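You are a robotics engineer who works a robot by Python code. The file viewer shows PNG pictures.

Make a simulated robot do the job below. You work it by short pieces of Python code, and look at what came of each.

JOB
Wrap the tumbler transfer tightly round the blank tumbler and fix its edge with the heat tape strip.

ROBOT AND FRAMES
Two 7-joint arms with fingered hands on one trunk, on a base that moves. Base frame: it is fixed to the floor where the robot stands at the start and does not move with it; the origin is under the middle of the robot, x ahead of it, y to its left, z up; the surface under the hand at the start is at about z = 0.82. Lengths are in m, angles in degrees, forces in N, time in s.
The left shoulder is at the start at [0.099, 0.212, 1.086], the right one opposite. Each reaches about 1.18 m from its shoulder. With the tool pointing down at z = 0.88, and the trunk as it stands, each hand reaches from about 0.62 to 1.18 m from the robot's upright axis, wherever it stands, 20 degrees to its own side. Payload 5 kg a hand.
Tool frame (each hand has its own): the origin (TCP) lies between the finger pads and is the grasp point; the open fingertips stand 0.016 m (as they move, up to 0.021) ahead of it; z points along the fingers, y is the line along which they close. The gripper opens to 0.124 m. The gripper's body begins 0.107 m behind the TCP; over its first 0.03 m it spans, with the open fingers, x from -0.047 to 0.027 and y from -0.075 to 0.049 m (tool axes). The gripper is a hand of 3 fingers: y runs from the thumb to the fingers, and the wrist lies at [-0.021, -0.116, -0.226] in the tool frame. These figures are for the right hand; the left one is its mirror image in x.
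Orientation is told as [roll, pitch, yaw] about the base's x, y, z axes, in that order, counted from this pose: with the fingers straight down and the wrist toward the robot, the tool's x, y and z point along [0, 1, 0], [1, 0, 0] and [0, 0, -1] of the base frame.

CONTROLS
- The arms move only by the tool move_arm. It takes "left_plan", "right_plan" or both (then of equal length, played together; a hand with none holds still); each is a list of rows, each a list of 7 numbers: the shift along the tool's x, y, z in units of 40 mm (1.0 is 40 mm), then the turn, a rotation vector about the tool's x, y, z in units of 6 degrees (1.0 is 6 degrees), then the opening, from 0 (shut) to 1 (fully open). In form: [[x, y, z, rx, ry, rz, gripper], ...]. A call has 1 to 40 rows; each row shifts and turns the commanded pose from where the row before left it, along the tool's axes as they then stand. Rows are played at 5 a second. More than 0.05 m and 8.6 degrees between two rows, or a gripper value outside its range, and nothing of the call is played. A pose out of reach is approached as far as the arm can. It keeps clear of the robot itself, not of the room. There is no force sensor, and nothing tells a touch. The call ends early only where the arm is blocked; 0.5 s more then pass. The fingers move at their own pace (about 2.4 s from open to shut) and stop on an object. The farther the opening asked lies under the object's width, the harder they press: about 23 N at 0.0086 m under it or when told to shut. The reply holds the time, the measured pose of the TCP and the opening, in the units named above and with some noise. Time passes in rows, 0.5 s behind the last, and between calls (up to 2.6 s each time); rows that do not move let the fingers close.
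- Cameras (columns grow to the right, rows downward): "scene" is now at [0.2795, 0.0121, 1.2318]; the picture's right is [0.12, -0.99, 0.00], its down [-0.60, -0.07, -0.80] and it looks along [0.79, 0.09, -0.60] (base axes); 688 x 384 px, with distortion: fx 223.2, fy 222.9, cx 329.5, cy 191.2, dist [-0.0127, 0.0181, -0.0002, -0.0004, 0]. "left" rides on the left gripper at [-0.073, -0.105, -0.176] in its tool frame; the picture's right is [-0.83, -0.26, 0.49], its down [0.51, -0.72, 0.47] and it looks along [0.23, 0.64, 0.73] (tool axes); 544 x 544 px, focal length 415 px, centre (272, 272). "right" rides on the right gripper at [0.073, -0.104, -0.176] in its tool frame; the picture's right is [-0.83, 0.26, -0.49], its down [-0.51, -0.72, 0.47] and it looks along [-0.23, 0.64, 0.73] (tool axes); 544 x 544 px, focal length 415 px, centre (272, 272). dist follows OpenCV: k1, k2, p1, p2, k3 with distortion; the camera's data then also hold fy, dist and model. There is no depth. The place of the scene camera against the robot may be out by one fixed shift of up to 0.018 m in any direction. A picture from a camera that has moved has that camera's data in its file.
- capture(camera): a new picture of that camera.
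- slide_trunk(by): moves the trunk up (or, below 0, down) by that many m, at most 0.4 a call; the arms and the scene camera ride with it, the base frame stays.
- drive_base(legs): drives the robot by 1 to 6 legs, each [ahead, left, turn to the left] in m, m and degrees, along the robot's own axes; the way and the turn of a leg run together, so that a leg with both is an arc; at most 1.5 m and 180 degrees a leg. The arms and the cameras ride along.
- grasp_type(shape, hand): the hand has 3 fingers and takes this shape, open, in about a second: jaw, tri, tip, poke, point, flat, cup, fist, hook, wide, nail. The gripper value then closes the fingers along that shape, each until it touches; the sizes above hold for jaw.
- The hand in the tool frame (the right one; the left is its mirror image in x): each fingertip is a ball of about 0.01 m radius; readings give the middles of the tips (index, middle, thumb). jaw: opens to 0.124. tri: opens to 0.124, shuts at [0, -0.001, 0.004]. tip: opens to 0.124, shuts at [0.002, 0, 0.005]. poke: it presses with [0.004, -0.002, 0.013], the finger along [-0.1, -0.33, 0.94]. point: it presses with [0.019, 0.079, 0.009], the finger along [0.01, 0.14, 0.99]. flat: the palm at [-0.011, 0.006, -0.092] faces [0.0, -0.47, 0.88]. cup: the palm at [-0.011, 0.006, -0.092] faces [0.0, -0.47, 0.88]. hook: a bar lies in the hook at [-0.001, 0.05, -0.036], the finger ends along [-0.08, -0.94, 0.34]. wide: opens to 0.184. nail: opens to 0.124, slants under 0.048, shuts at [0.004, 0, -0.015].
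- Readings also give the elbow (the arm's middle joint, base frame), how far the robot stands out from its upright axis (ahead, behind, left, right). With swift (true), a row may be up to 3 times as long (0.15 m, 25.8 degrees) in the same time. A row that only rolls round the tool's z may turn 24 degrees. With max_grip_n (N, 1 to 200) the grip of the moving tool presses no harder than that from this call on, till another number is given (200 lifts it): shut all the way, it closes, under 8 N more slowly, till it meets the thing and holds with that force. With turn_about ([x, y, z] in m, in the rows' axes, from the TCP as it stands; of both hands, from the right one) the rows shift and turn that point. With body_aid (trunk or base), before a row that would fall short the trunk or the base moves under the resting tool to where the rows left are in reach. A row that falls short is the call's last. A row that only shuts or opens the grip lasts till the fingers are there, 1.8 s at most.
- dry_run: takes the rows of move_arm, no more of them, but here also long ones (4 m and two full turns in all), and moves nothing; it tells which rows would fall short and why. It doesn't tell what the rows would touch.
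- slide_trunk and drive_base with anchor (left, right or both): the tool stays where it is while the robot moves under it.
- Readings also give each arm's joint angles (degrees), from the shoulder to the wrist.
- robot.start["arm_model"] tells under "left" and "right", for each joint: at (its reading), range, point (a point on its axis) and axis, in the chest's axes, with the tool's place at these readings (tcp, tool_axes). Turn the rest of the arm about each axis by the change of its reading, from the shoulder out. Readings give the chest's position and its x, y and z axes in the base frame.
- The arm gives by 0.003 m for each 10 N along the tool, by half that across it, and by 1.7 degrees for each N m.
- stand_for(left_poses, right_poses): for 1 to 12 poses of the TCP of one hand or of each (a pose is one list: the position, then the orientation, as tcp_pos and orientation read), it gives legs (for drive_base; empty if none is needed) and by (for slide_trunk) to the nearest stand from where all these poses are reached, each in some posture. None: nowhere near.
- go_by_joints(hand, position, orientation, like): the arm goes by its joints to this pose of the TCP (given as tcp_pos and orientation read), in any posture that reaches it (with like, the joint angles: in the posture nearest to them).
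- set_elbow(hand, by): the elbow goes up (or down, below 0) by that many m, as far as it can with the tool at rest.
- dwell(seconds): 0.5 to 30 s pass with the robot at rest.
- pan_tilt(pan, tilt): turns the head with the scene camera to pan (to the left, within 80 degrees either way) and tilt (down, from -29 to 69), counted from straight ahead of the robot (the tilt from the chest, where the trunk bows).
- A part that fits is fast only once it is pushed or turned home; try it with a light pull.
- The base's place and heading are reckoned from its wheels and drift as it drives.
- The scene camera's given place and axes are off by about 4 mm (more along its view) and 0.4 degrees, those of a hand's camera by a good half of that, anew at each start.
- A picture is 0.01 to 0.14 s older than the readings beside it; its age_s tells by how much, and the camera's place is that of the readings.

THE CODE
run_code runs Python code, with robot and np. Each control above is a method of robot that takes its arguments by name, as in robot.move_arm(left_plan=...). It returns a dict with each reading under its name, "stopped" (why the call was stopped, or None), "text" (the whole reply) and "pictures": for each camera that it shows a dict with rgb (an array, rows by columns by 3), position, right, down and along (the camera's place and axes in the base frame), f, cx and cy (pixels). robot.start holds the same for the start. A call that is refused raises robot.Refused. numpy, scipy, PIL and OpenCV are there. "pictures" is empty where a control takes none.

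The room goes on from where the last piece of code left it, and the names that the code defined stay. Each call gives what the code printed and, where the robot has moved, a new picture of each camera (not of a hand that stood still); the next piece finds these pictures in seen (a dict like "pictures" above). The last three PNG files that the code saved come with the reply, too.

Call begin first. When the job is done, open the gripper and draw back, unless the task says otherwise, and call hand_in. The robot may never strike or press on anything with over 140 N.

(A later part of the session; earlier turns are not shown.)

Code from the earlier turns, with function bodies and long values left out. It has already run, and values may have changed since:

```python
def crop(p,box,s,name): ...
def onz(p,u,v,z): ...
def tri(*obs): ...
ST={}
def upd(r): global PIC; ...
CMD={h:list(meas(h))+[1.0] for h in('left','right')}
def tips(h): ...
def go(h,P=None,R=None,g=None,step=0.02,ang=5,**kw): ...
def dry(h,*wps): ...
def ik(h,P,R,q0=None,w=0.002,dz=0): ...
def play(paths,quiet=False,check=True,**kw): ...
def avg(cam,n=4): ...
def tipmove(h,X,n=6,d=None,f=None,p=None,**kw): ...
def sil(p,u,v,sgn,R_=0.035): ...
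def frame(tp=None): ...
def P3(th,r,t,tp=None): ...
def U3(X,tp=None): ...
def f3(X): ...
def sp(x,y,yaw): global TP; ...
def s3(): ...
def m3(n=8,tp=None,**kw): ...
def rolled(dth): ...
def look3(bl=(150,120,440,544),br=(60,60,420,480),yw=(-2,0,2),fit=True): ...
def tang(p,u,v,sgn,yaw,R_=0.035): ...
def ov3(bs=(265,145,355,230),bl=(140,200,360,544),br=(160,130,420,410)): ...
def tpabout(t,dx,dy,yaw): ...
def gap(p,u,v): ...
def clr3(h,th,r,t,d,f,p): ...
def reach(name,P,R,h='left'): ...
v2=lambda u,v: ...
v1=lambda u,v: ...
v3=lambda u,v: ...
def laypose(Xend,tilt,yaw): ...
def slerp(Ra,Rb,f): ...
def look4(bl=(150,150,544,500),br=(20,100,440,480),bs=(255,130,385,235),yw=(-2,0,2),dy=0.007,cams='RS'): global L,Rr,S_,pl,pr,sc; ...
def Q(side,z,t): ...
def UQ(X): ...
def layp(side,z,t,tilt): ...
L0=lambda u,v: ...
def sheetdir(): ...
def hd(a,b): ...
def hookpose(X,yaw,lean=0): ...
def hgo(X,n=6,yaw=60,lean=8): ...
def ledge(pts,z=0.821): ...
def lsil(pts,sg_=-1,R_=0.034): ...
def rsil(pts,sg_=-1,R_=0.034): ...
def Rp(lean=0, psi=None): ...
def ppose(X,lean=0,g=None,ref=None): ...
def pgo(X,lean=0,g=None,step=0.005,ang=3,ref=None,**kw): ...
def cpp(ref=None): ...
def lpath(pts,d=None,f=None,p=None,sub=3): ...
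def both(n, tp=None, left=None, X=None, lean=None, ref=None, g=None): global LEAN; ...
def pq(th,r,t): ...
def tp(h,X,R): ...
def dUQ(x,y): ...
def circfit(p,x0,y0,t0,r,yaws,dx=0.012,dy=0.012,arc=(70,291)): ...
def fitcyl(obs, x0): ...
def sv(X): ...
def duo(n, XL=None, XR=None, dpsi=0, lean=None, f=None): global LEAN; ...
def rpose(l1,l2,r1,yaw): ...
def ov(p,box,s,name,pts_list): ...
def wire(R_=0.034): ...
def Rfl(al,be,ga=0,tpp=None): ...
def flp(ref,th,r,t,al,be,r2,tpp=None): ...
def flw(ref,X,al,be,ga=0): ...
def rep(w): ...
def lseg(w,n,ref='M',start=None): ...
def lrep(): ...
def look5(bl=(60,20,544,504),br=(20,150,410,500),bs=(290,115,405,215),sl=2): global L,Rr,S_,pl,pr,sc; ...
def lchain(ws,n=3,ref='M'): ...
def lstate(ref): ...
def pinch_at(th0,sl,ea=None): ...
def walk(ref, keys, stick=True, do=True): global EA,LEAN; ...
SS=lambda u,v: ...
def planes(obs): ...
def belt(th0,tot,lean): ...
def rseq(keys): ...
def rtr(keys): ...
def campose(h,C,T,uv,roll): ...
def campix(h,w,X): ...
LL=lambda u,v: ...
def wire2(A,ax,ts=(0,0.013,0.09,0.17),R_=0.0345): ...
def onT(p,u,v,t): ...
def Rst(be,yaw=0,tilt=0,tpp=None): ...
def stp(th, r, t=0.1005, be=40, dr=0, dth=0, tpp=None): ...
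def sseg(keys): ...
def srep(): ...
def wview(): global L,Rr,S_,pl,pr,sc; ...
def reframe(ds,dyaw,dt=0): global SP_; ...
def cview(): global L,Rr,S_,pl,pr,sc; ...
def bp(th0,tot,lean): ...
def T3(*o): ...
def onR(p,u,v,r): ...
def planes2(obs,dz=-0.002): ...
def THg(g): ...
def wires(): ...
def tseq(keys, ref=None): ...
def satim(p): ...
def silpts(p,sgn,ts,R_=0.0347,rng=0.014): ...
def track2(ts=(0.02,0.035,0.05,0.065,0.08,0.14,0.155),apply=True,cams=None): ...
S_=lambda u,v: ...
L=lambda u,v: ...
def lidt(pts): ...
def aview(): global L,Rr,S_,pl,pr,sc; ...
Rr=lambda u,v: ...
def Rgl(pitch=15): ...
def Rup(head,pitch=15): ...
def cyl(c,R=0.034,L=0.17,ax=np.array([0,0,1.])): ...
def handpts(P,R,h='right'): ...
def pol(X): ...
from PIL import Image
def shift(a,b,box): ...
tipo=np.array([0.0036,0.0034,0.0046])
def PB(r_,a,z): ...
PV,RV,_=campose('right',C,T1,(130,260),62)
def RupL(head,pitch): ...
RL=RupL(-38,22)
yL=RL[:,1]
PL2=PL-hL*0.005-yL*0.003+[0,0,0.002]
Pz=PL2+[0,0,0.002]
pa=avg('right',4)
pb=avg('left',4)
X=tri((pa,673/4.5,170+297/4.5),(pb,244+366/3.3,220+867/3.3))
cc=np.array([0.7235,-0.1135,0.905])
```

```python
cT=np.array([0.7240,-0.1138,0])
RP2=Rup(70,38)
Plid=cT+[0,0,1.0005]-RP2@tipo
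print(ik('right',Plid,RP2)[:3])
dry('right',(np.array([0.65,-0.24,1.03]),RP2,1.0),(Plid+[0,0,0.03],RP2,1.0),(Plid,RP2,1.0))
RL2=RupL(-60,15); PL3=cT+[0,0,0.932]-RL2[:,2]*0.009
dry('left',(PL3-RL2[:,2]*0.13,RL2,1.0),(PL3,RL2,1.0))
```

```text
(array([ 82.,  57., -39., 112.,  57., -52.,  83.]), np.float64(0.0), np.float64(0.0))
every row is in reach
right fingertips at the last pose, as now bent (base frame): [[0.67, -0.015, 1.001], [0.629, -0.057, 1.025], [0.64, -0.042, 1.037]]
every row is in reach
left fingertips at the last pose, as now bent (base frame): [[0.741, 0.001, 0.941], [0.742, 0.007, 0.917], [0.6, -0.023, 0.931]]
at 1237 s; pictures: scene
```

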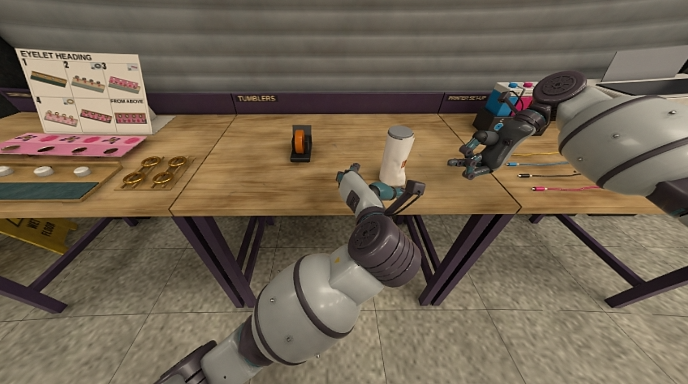

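```python
r=go('left',PL3-RL2[:,2]*0.13,RL2,1.0)
r=go('left',PL3-RL2[:,2]*0.04,RL2,1.0,step=0.015)
r=go('left',PL3,RL2,1.0,step=0.008)
r=go('right',np.array([0.65,-0.24,1.03]),RP2,1.0)
r=go('right',Plid+[0,0,0.025],RP2,1.0,step=0.015)
print(tips('left'),tips('right'))
pa=avg('right',3); pb=avg('left',3)
```

```text
left P [0.6583 0.001  0.966 ] o [-74.4  -0.9  30.2] gap 0.1174 err mm [ 1.4 -1.5 -2. ] deg 1.1 q [65.3, 22.2, -42.7, 122.5, -2.0, -61.1, 118.5] elb [0.255 0.461 0.771]
left P [ 0.7008 -0.0748  0.9418] o [-74.4  -0.9  30.2] gap 0.1174 err mm [ 0.4 -2.  -2.9] deg 1.1 q [68.1, 13.4, -46.0, 111.3, -7.4, -57.9, 119.0] elb [0.281 0.386 0.769]
left P [ 0.7198 -0.1088  0.9335] o [-74.4  -0.9  30.2] gap 0.1174 err mm [ 0.1 -2.5 -0.8] deg 1.1 q [69.2, 9.6, -46.9, 105.6, -9.6, -55.9, 119.5] elb [0.287 0.357 0.774]
right P [ 0.6483 -0.2415  1.0309] o [ 51.6  -0.2 -20.2] gap 0.0001 err mm [-1.7 -1.5  0.9] deg 0.5 q [75.3, 76.6, -34.2, 115.3, 76.1, -42.0, 73.9] elb [ 0.09  -0.581  1.065]
right P [ 0.7186 -0.1212  1.0227] o [ 51.7  -0.2 -20.2] gap 0.0001 err mm [-0.2 -3.1 -2.8] deg 0.4 q [84.3, 57.2, -39.3, 111.7, 58.9, -53.9, 83.2] elb [ 0.216 -0.51   0.988]
[[ 0.7832 -0.0784  0.9417]
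 [ 0.7815 -0.0734  0.9184]
 [ 0.6577 -0.1465  0.9323]] [[ 0.7224 -0.1171  1.0233]
 [ 0.6964 -0.1699  1.0482]
 [ 0.7028 -0.1511  1.0596]]
at 1253 s; pictures: scene, right, left
```

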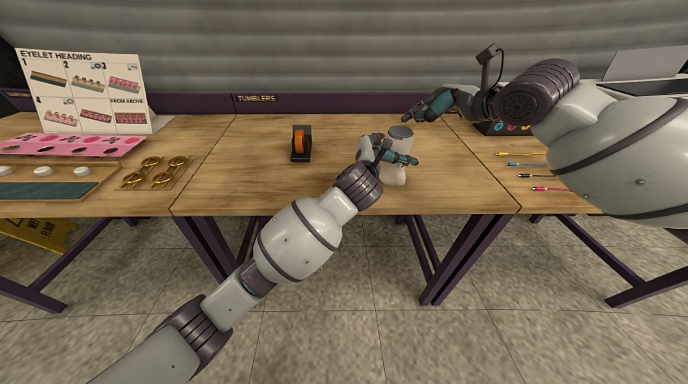

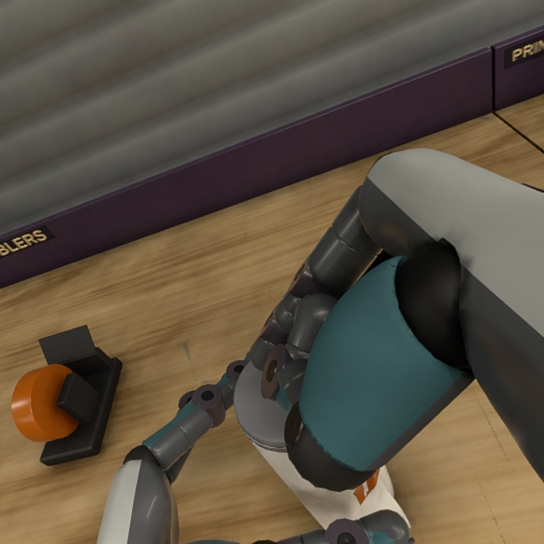

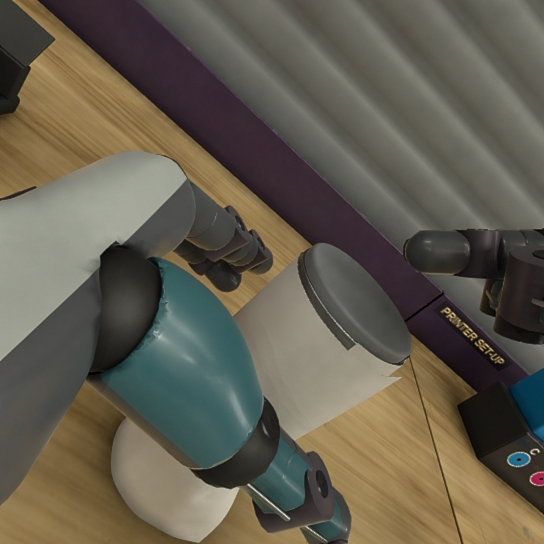

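```python
Pl=Plid+[0.0015,0.003,0.006]
r=go('right',Pl,RP2,1.0,step=0.005)
t=tips('right')[0]; print(t)
Pl=Pl+[0,0,1.0008-t[2]]
r=go('right',Pl,RP2,1.0,step=0.001); print(tips('right')[0])
PL4=PL3+RL2[:,1]*0.003
r=go('left',PL4,RL2,0.8,step=0.002)
r=play({'left':[(PL4,RL2,0.64)]*2},max_grip_n=2,quiet=True)
pb0=avg('left',3)
r=play({'left':[(PL4,RL2,0.45)]*4},max_grip_n=2)
pb=avg('left',3)
crop(pb0,(80,200,480,544),2.7,'a.png');crop(pb,(80,200,480,544),2.7,'b.png')
```

```text
right P [ 0.7198 -0.1175  1.0056] o [ 51.7  -0.2 -20.2] gap 0.0001 err mm [-0.5 -2.3 -0.9] deg 0.4 q [83.3, 56.9, -40.4, 111.6, 57.2, -52.3, 83.8] elb [ 0.215 -0.508  0.985]
[ 0.7235 -0.1133  1.0062]
right P [ 0.7209 -0.1162  1.0016] o [ 51.7  -0.2 -20.2] gap 0.0001 err mm [ 0.6 -1.1  0.5] deg 0.4 q [82.8, 56.9, -40.4, 111.6, 56.9, -51.9, 83.9] elb [ 0.214 -0.508  0.985]
[ 0.7255 -0.1108  1.0039]
left P [ 0.7242 -0.1057  0.9314] o [-74.4  -0.9  30.2] gap 0.1051 err mm [ 2.  -0.9 -2.9] deg 1.1 q [69.3, 9.7, -46.7, 105.4, -9.3, -55.6, 119.4] elb [0.291 0.354 0.774]
left P [ 0.7243 -0.1056  0.9314] o [-74.4  -0.9  30.2] gap 0.0672 err mm [ 2.1 -0.8 -2.9] deg 1.1 q [69.3, 9.7, -46.7, 105.4, -9.3, -55.6, 119.4] elb [0.291 0.354 0.774]
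at 1261 s; pictures: scene, right, left, a.png, b.png
```

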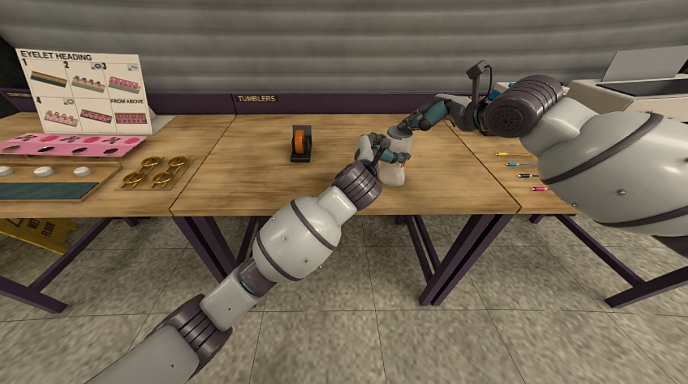

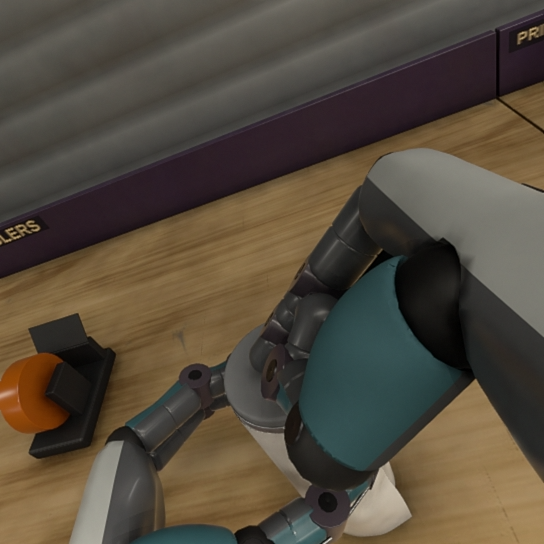

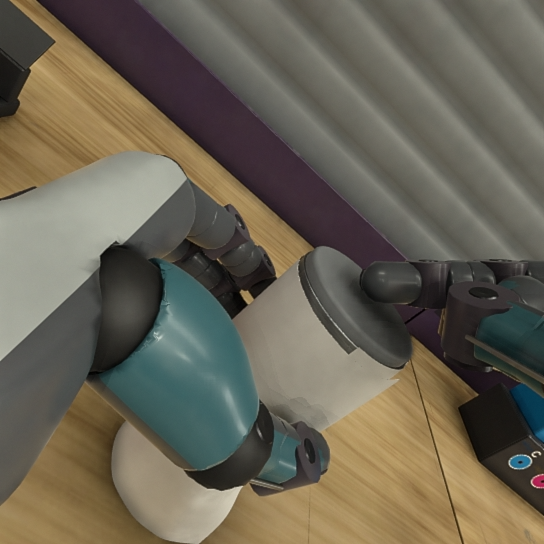

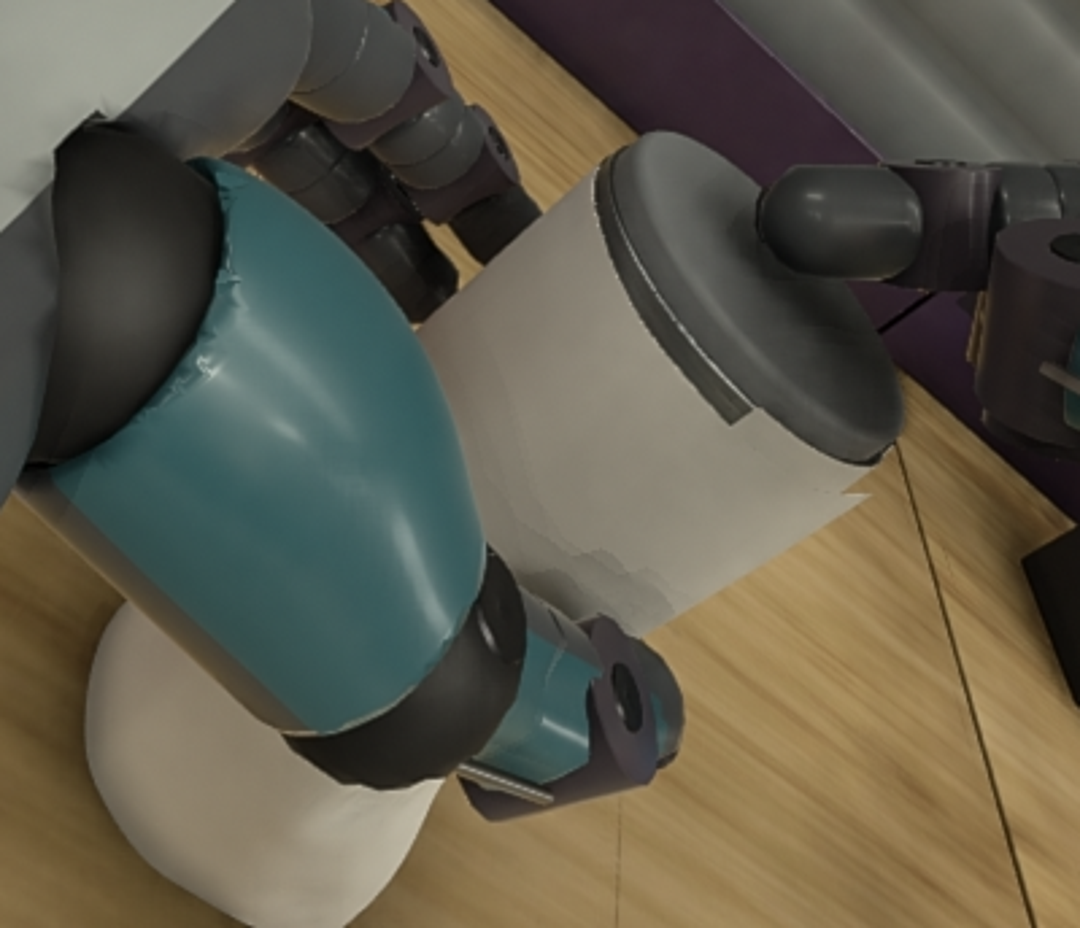

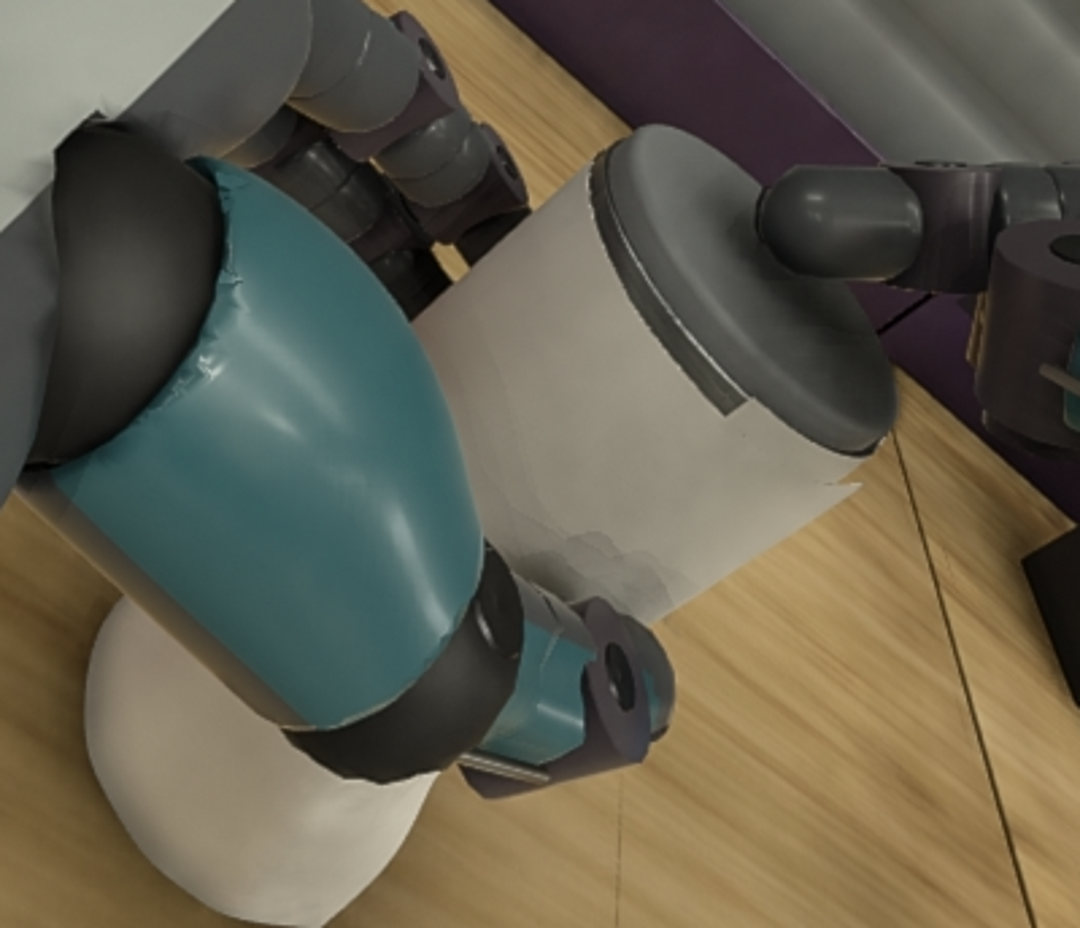

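```python
r=go('left',PL4+[0,0,0.0045],RL2,0.45,step=0.001)
print(tips('right')[0])
pb=avg('left',3); pa=avg('right',3)
crop(pb,(80,200,480,544),2.7,'b.png'); crop(pa,(200,330,460,544),4,'c.png')
```

```text
left P [ 0.7236 -0.1053  0.9357] o [-74.4  -0.9  30.2] gap 0.0669 err mm [ 1.3 -0.5 -3.1] deg 1.1 q [69.5, 9.5, -46.6, 105.6, -9.0, -56.1, 119.1] elb [0.289 0.355 0.771]
[ 0.724  -0.112   1.0036]
at 1267 s; pictures: scene, left, b.png, c.png
```

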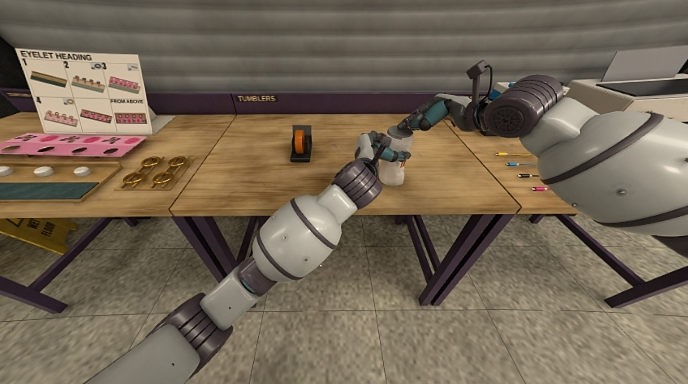

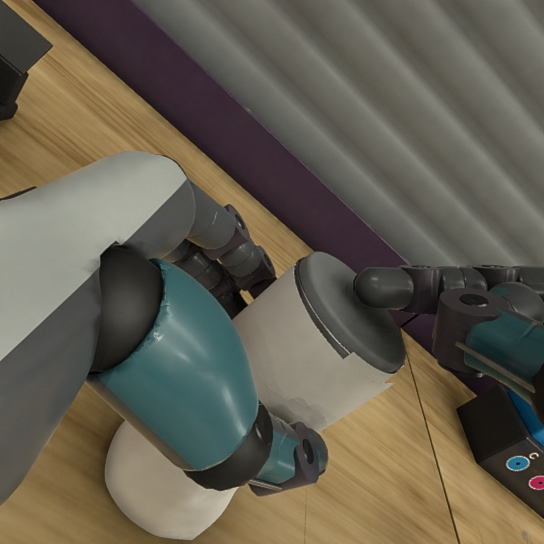

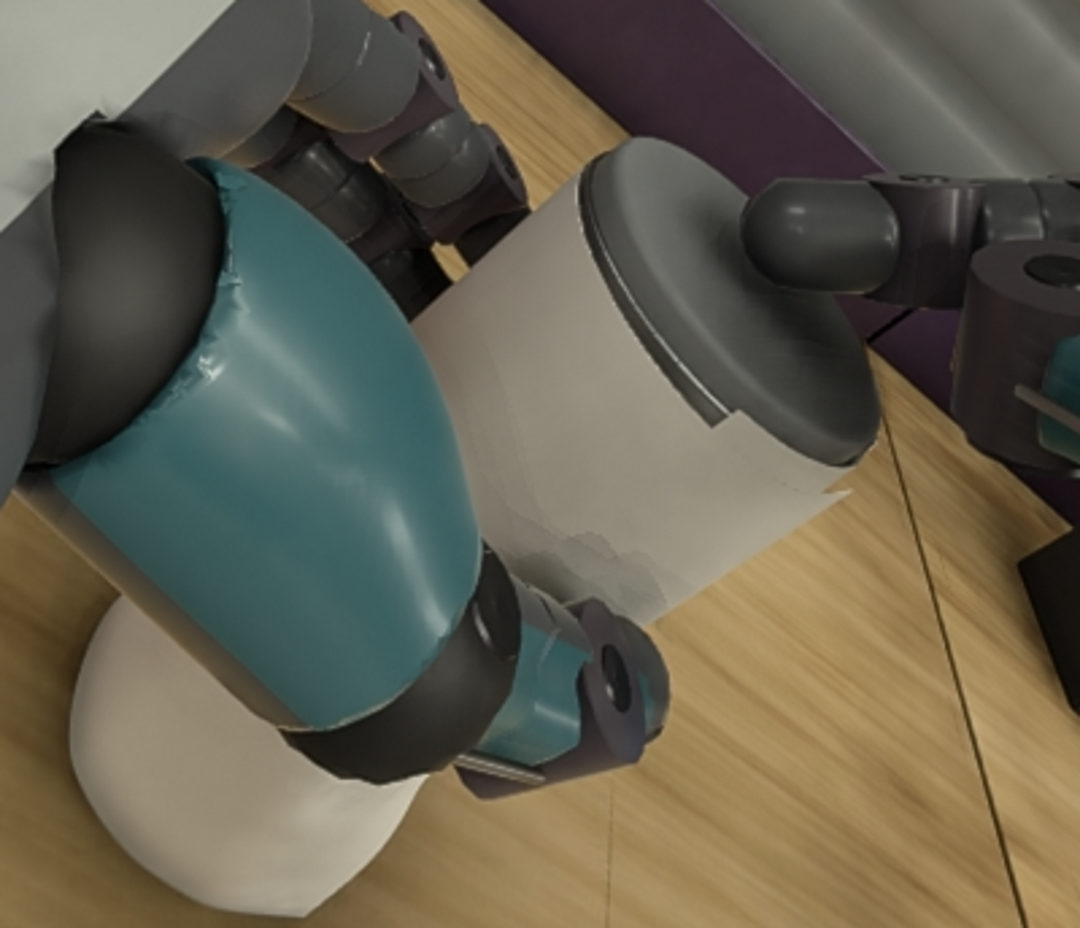

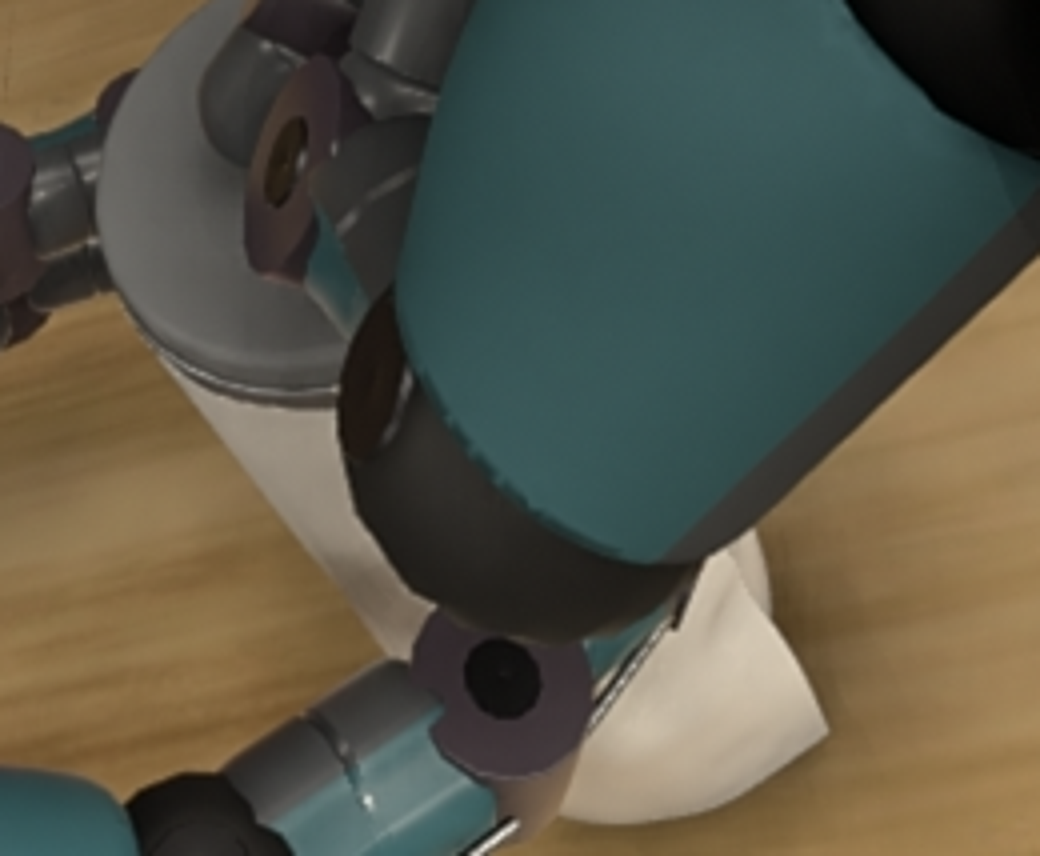

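```python
r=play({'left':[(PL4+[0,0,0.0045],RL2,0.40)]*2},max_grip_n=4,quiet=True)
r=go('left',PL4+[0,0,0.0075],RL2,0.40,step=0.001)
print(tips('right')[0])
pb=avg('left',3); pa=avg('right',3)
crop(pb,(80,200,480,544),2.7,'b.png'); crop(pa,(200,330,460,544),4,'c.png')
```

```text
left P [ 0.7239 -0.1063  0.9392] o [-74.4  -0.9  30.2] gap 0.0663 err mm [ 1.7 -1.5 -2.6] deg 1.1 q [70.2, 9.8, -47.0, 105.7, -8.8, -56.4, 119.5] elb [0.299 0.355 0.775]
[ 0.7237 -0.1115  1.0014]
at 1272 s; pictures: scene, b.png, c.png
```

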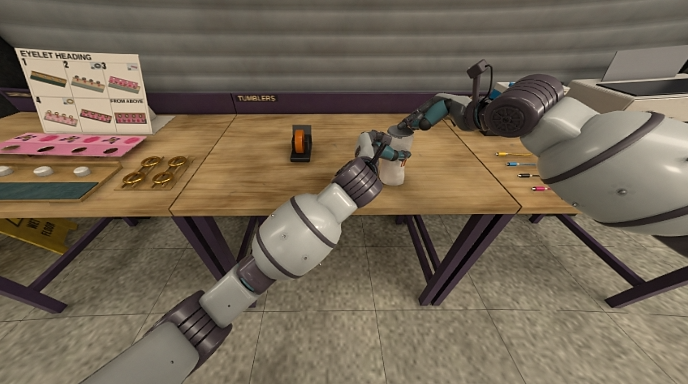

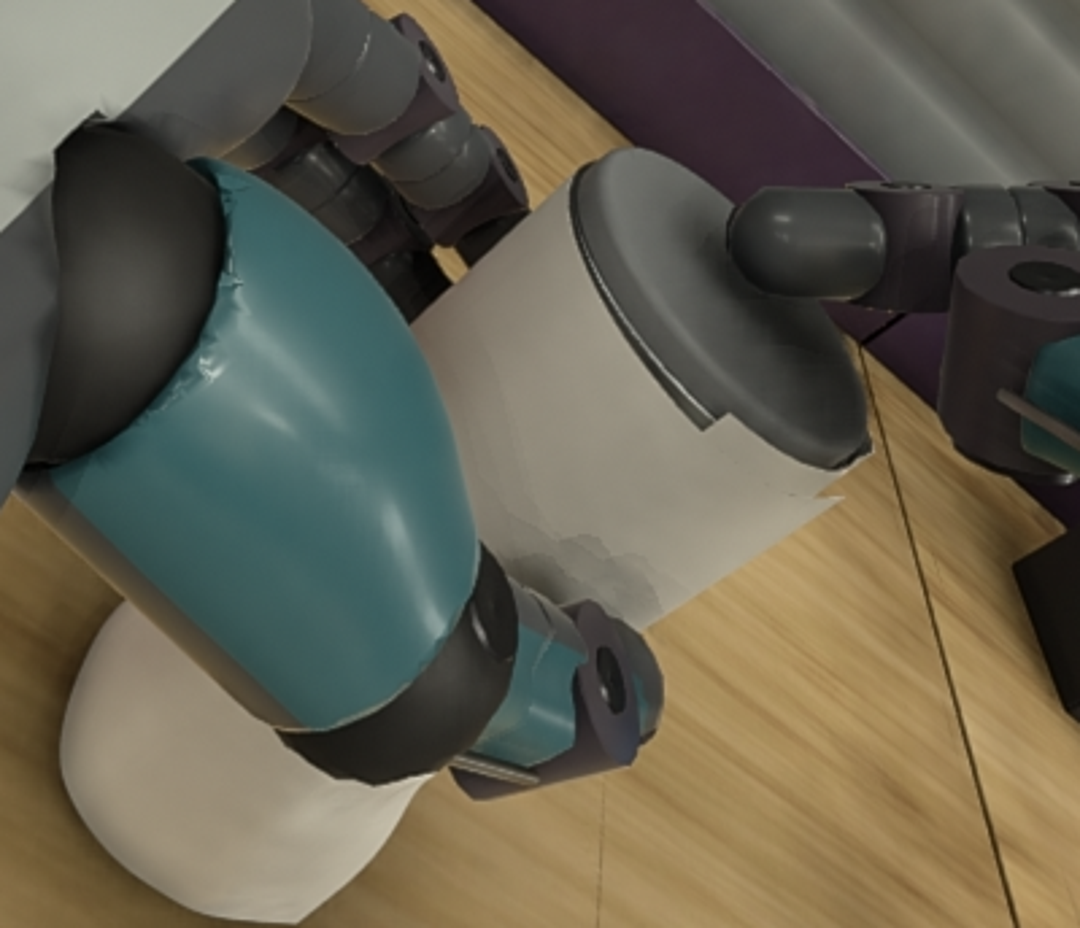

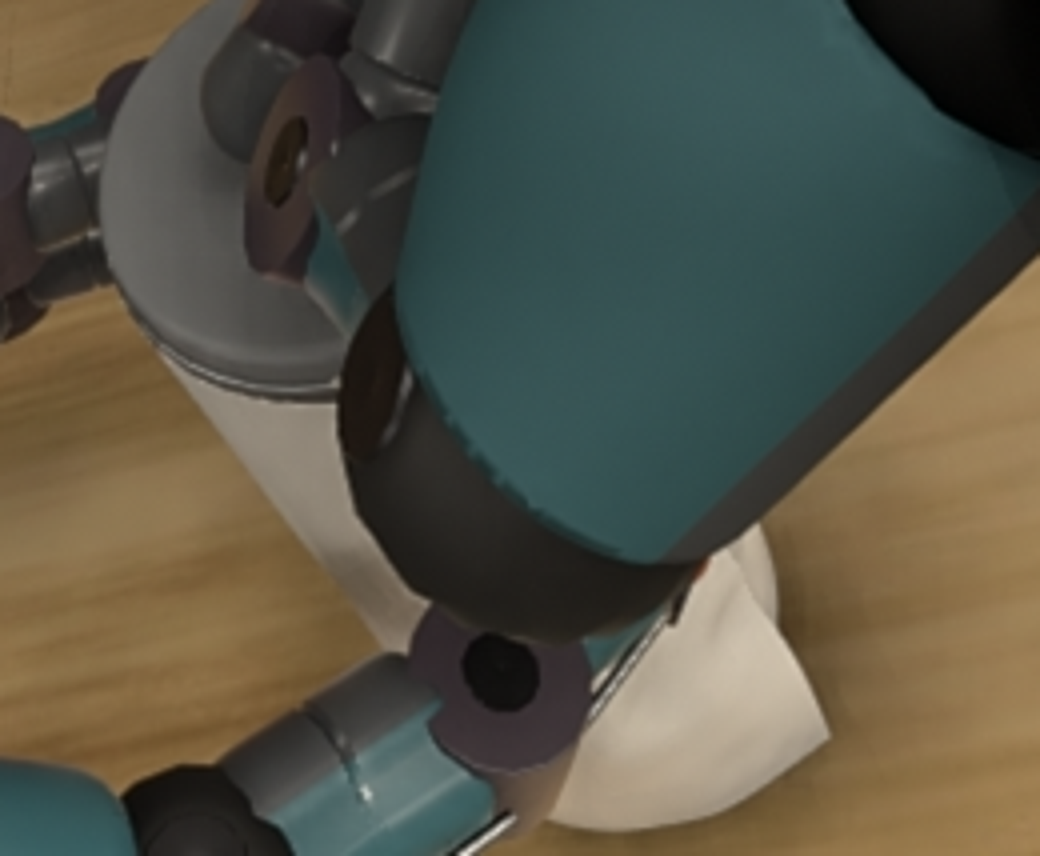

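```python
Pz=CMD['left'][0].copy()
for g in (0.54,0.58,0.64,0.8):
    r=play({'left':[(Pz,RL2,g)]*2},quiet=True)
r=play({'left':[(Pz,RL2,1.0)]*2},max_grip_n=14,quiet=True)
r=go('right',Pl+[0,0,0.01],RP2,1.0,step=0.002)
r=go('right',np.array([0.65,-0.24,1.04]),RP2,1.0)
r=go('left',Pz-RL2[:,2]*0.13,RL2,1.0,step=0.012)
r=go('left',np.array([0.585,-0.037,0.926]),RL,1.0)
r=go('right',PV+np.array([0,-0.03,0.01]),RV,1.0)
pa=avg('right',4); pb=avg('left',4)
crop(pa,(0,170,240,520),3,'b.png'); crop(pb,(244,220,544,544),3.3,'c.png')
```

```text
right P [ 0.7193 -0.1174  1.0091] o [ 51.8  -0.1 -20.4] gap 0.0001 err mm [-1.  -2.3 -2. ] deg 0.5 q [83.7, 56.8, -40.1, 111.7, 57.5, -52.9, 83.8] elb [ 0.218 -0.508  0.985]
right P [ 0.6484 -0.2409  1.0418] o [ 51.8  -0.2 -20.4] gap 0.0001 err mm [-1.6 -0.9  1.8] deg 0.5 q [75.8, 76.2, -33.4, 115.0, 76.6, -43.2, 73.7] elb [ 0.094 -0.579  1.066]
left P [0.6594 0.0026 0.9753] o [-74.4  -0.9  30.2] gap 0.1159 err mm [-0.  -1.4 -0.2] deg 1.1 q [65.8, 21.9, -42.0, 122.8, -1.1, -61.9, 117.8] elb [0.261 0.459 0.778]
left P [ 0.5851 -0.039   0.9259] o [-67.8  -1.1  52.2] gap 0.1159 err mm [ 0.1 -2.  -0.1] deg 1.1 q [59.1, 7.1, -52.8, 124.9, -33.9, -89.6, 122.0] elb [0.22  0.337 0.72 ]
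right P [ 0.6365 -0.244   0.9419] o [ -60.8   75.7 -138.7] gap 0.0001 err mm [-3.4 -1.9 -1.3] deg 0.5 q [92.4, 53.5, -45.5, 73.8, 115.8, -107.8, 107.4] elb [ 0.257 -0.49   1.011]
at 1296 s; pictures: scene, right, left, b.png, c.png
```

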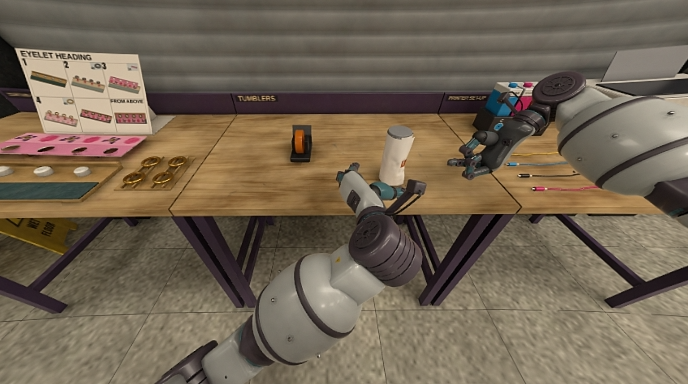

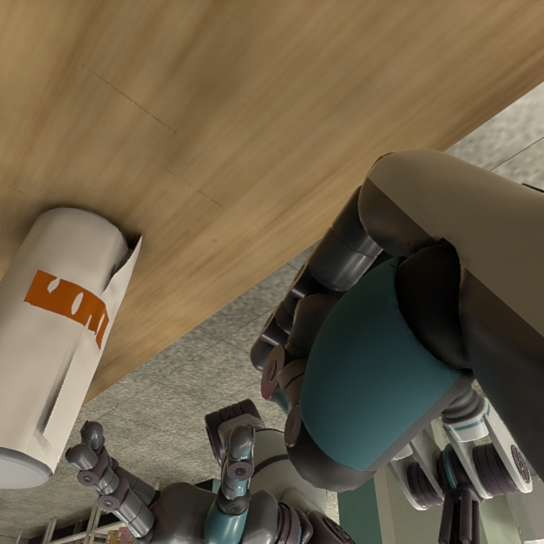

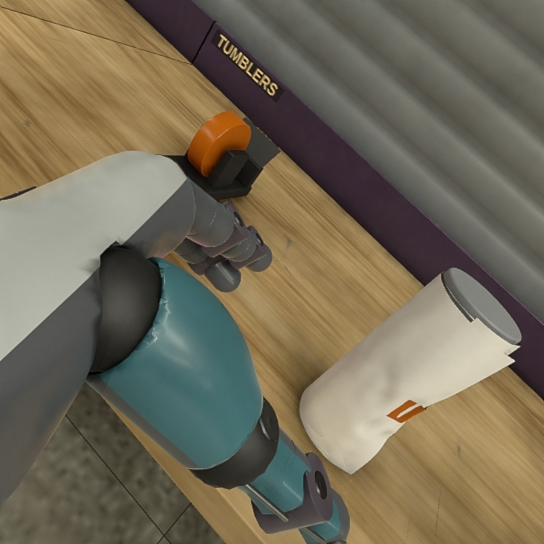

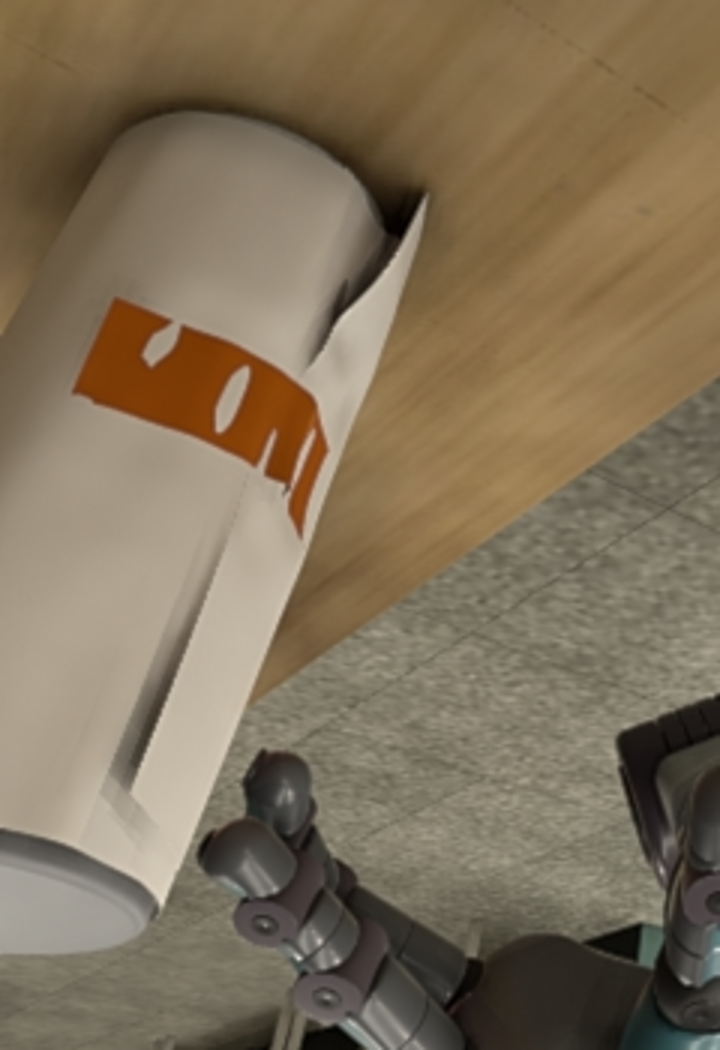

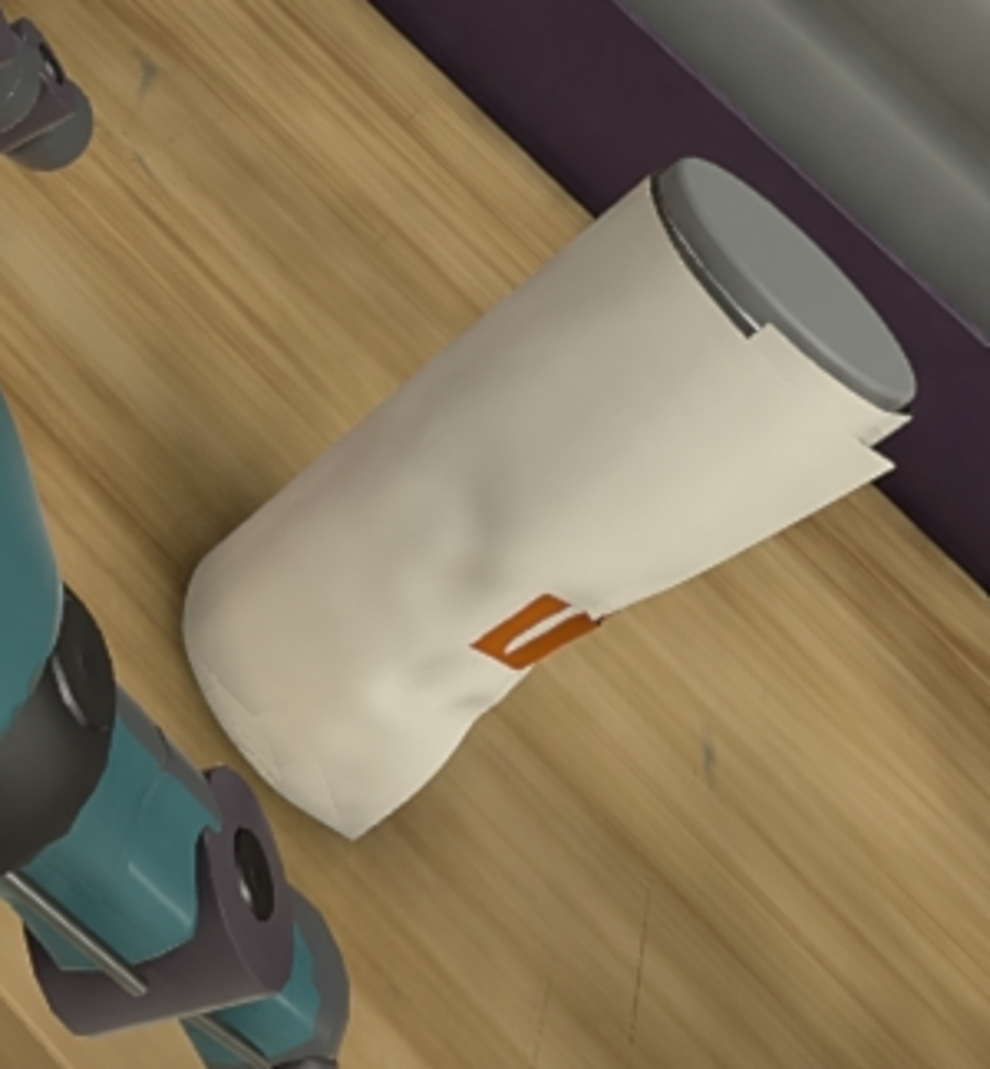

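```python
cc=np.array([0.7245,-0.1125,0.906])
X=tri((pa,428/3,170+193/3),(pb,244+354/3.3,220+840/3.3));print(X,np.linalg.norm((X[0]-cc)[:2]))
X=tri((pa,130/3,170+795/3),(pb,244+895/3.3,220+465/3.3));print(X,np.linalg.norm((X[0]-cc)[:2]))
upd(robot.dwell(seconds=20))
pa2=avg('right',4); pb2=avg('left',4)
ov(pa2,(0,170,240,520),3,'b.png',cyl(cc,R=0.0335,L=0.172)); ov(pb2,(244,220,544,544),3.3,'c.png',cyl(cc,R=0.0335,L=0.172))
```

```text
(array([ 0.6928, -0.1508,  0.822 ]), [0.0006, 0.0006]) 0.049725548142927914
(array([ 0.7113, -0.154 ,  0.9789]), [0.0006, 0.0006]) 0.04351992633628727
at 1321 s; pictures: scene, b.png, c.png
```

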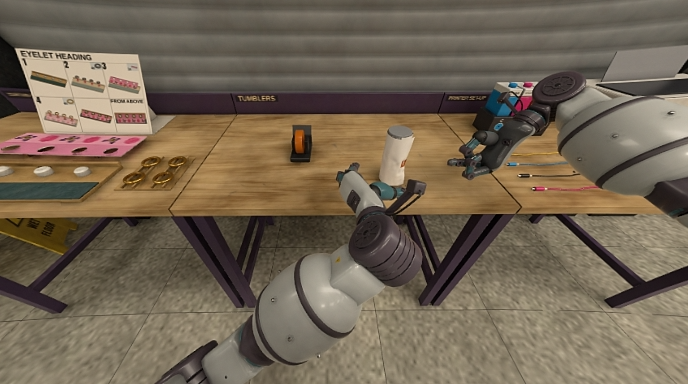

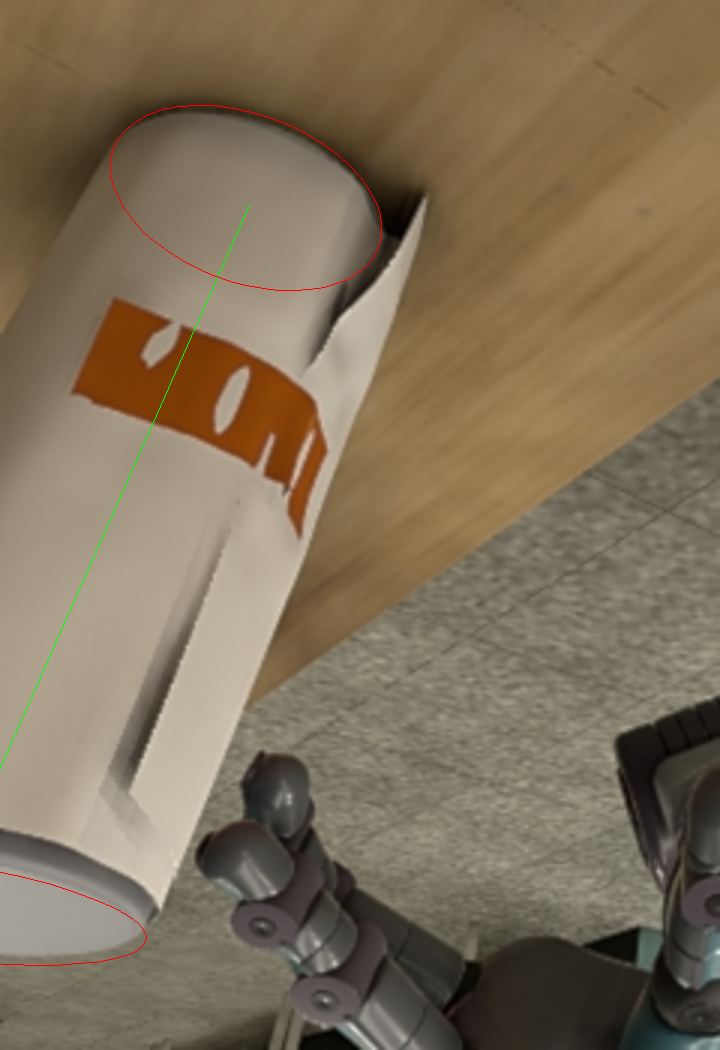

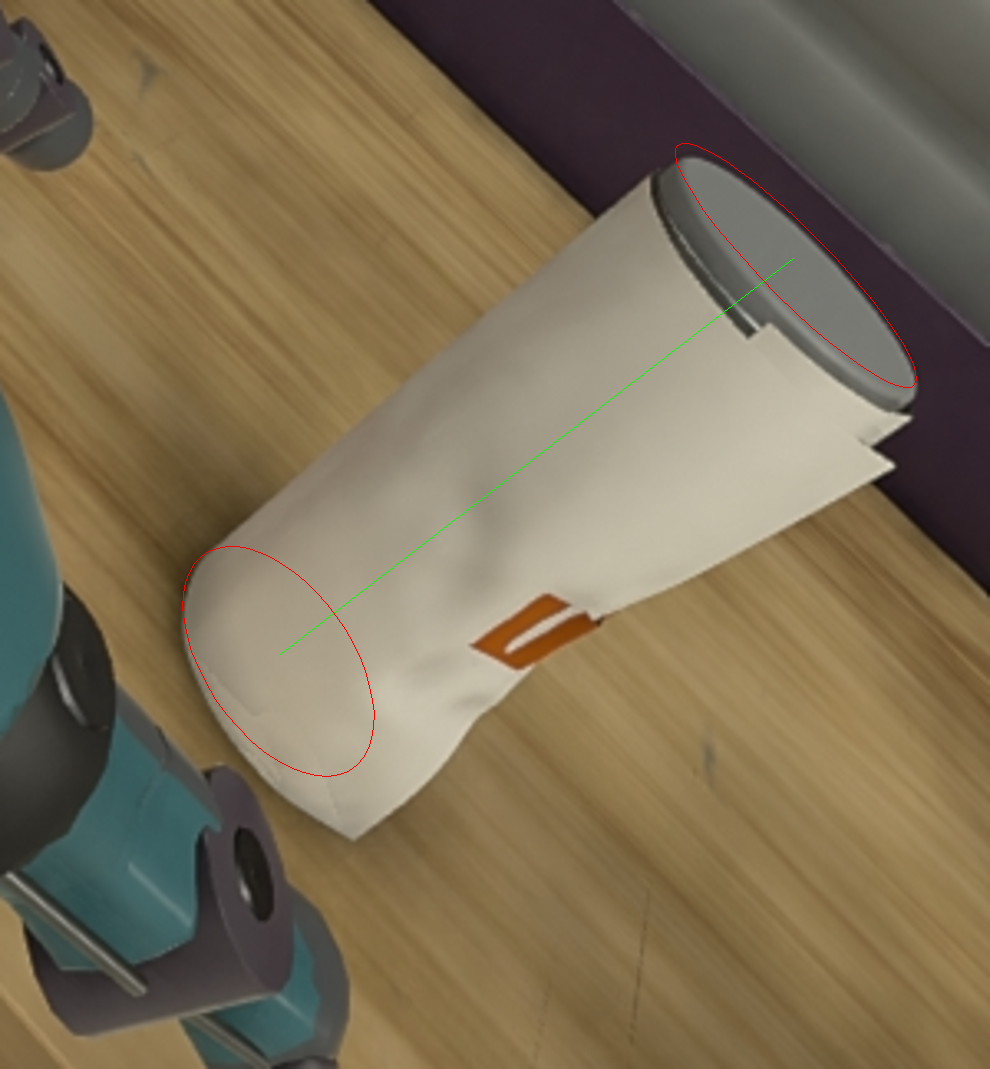

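```python
r=go('left',np.array([0.56,0.03,0.97]),RL,1.0)
r=go('left',np.array([0.56,0.20,1.0]),RupL(-25,15),1.0)
r=go('right',np.array([0.61,-0.28,1.0]),Rup(55,20),1.0)
r=go('right',np.array([0.57,-0.30,1.0]),Rup(40,15),1.0)
r=upd(robot.grasp_type(shape='jaw',hand='right')); CMD['right'][2]=1.0
upd(robot.dwell(seconds=3))
ps=avg('scene',4); pa=avg('right',3); pb=avg('left',3)
crop(ps,(260,90,480,220),5,'a.png')
Image.fromarray(robot.start['pictures']['scene']['rgb']).save('b.png')
print(ST['left_opening'] if 'left_opening' in ST else [k for k in ST if 'left' in k])
```

```text
left P [0.5614 0.0285 0.9688] o [-67.8  -1.2  52. ] gap 0.1159 err mm [ 1.4 -1.5 -1.2] deg 1.2 q [59.2, 11.8, -48.0, 135.0, -28.4, -94.3, 117.1] elb [0.217 0.377 0.73 ]
left P [0.5596 0.197  1.0004] o [-75.2  -1.   64.9] gap 0.1159 err mm [-0.4 -3.   0.4] deg 1.0 q [52.9, 23.9, -35.6, 143.7, -29.6, -92.7, 123.3] elb [0.166 0.478 0.735]
right P [ 0.6081 -0.282   1.0009] o [ 69.9  -0.1 -35.4] gap 0.0001 err mm [-1.9 -2.   0.9] deg 0.4 q [62.5, 92.1, -42.5, 124.2, 8.9, -16.9, 156.8] elb [ 0.005 -0.6    1.153]
right P [ 0.5679 -0.3014  1.002 ] o [ 74.7  -0.1 -50.3] gap 0.0001 err mm [-2.1 -1.4  2. ] deg 0.4 q [127.1, 96.2, -109.2, 134.4, -5.7, -36.3, 172.5] elb [-0.037 -0.596  1.131]
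['left_tcp_pos', 'left_orientation', 'left_finger_gap', 'left_shape', 'left_fingertips', 'left_joint angles', 'left_elbow', 'trunk travel left (down, up)', "left joints allow a turn about the tool's z of", 'left hand out of reach, approached as far as the arm can']
at 1344 s; pictures: scene, right, left, a.png, b.png
```

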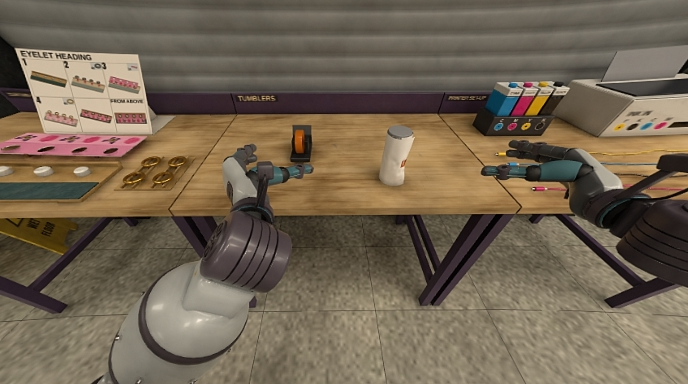

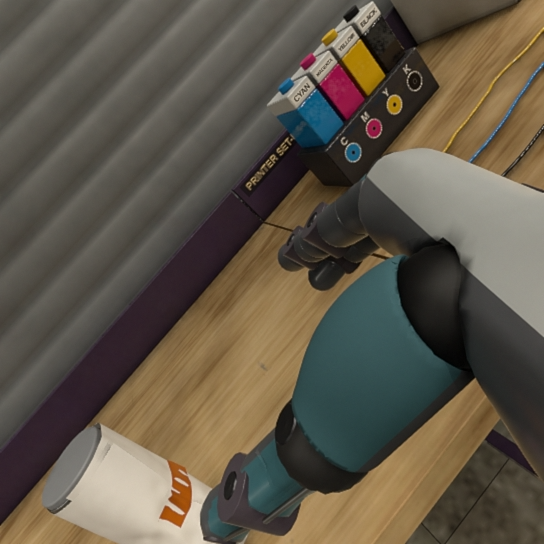

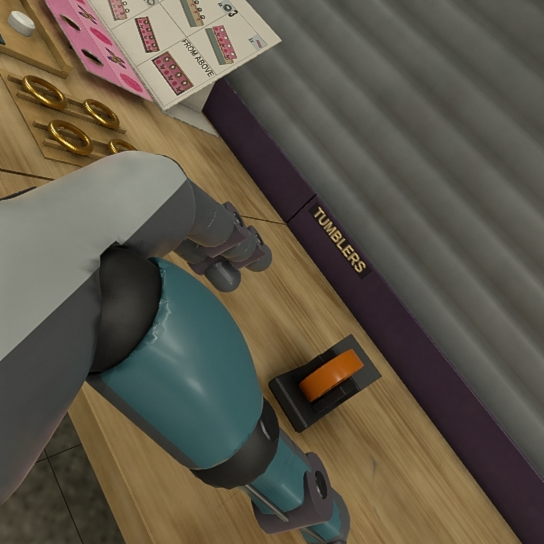

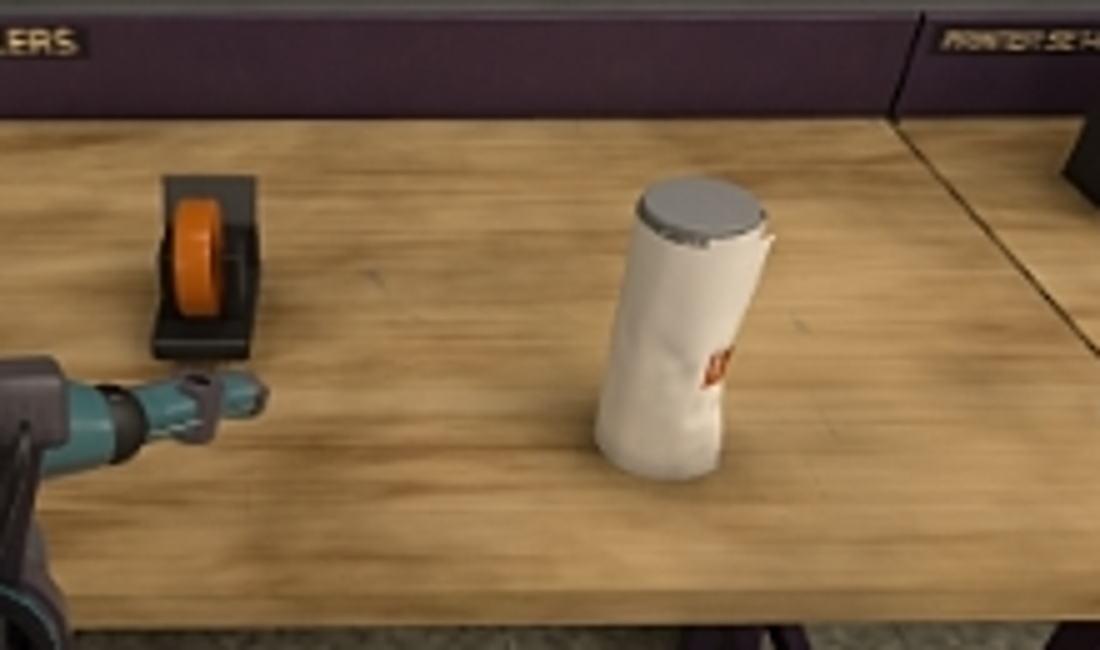

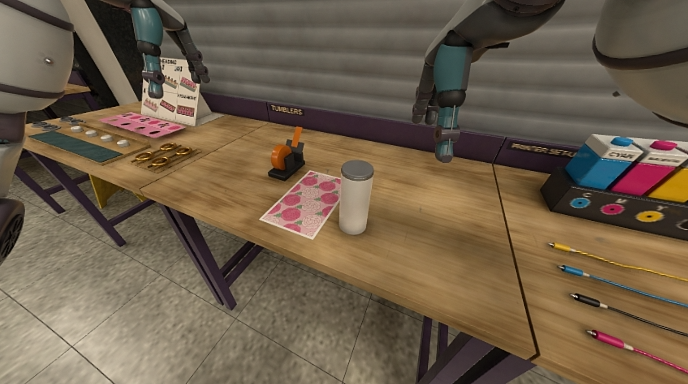

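Request:
hand_in()

```text
Handed in.
```

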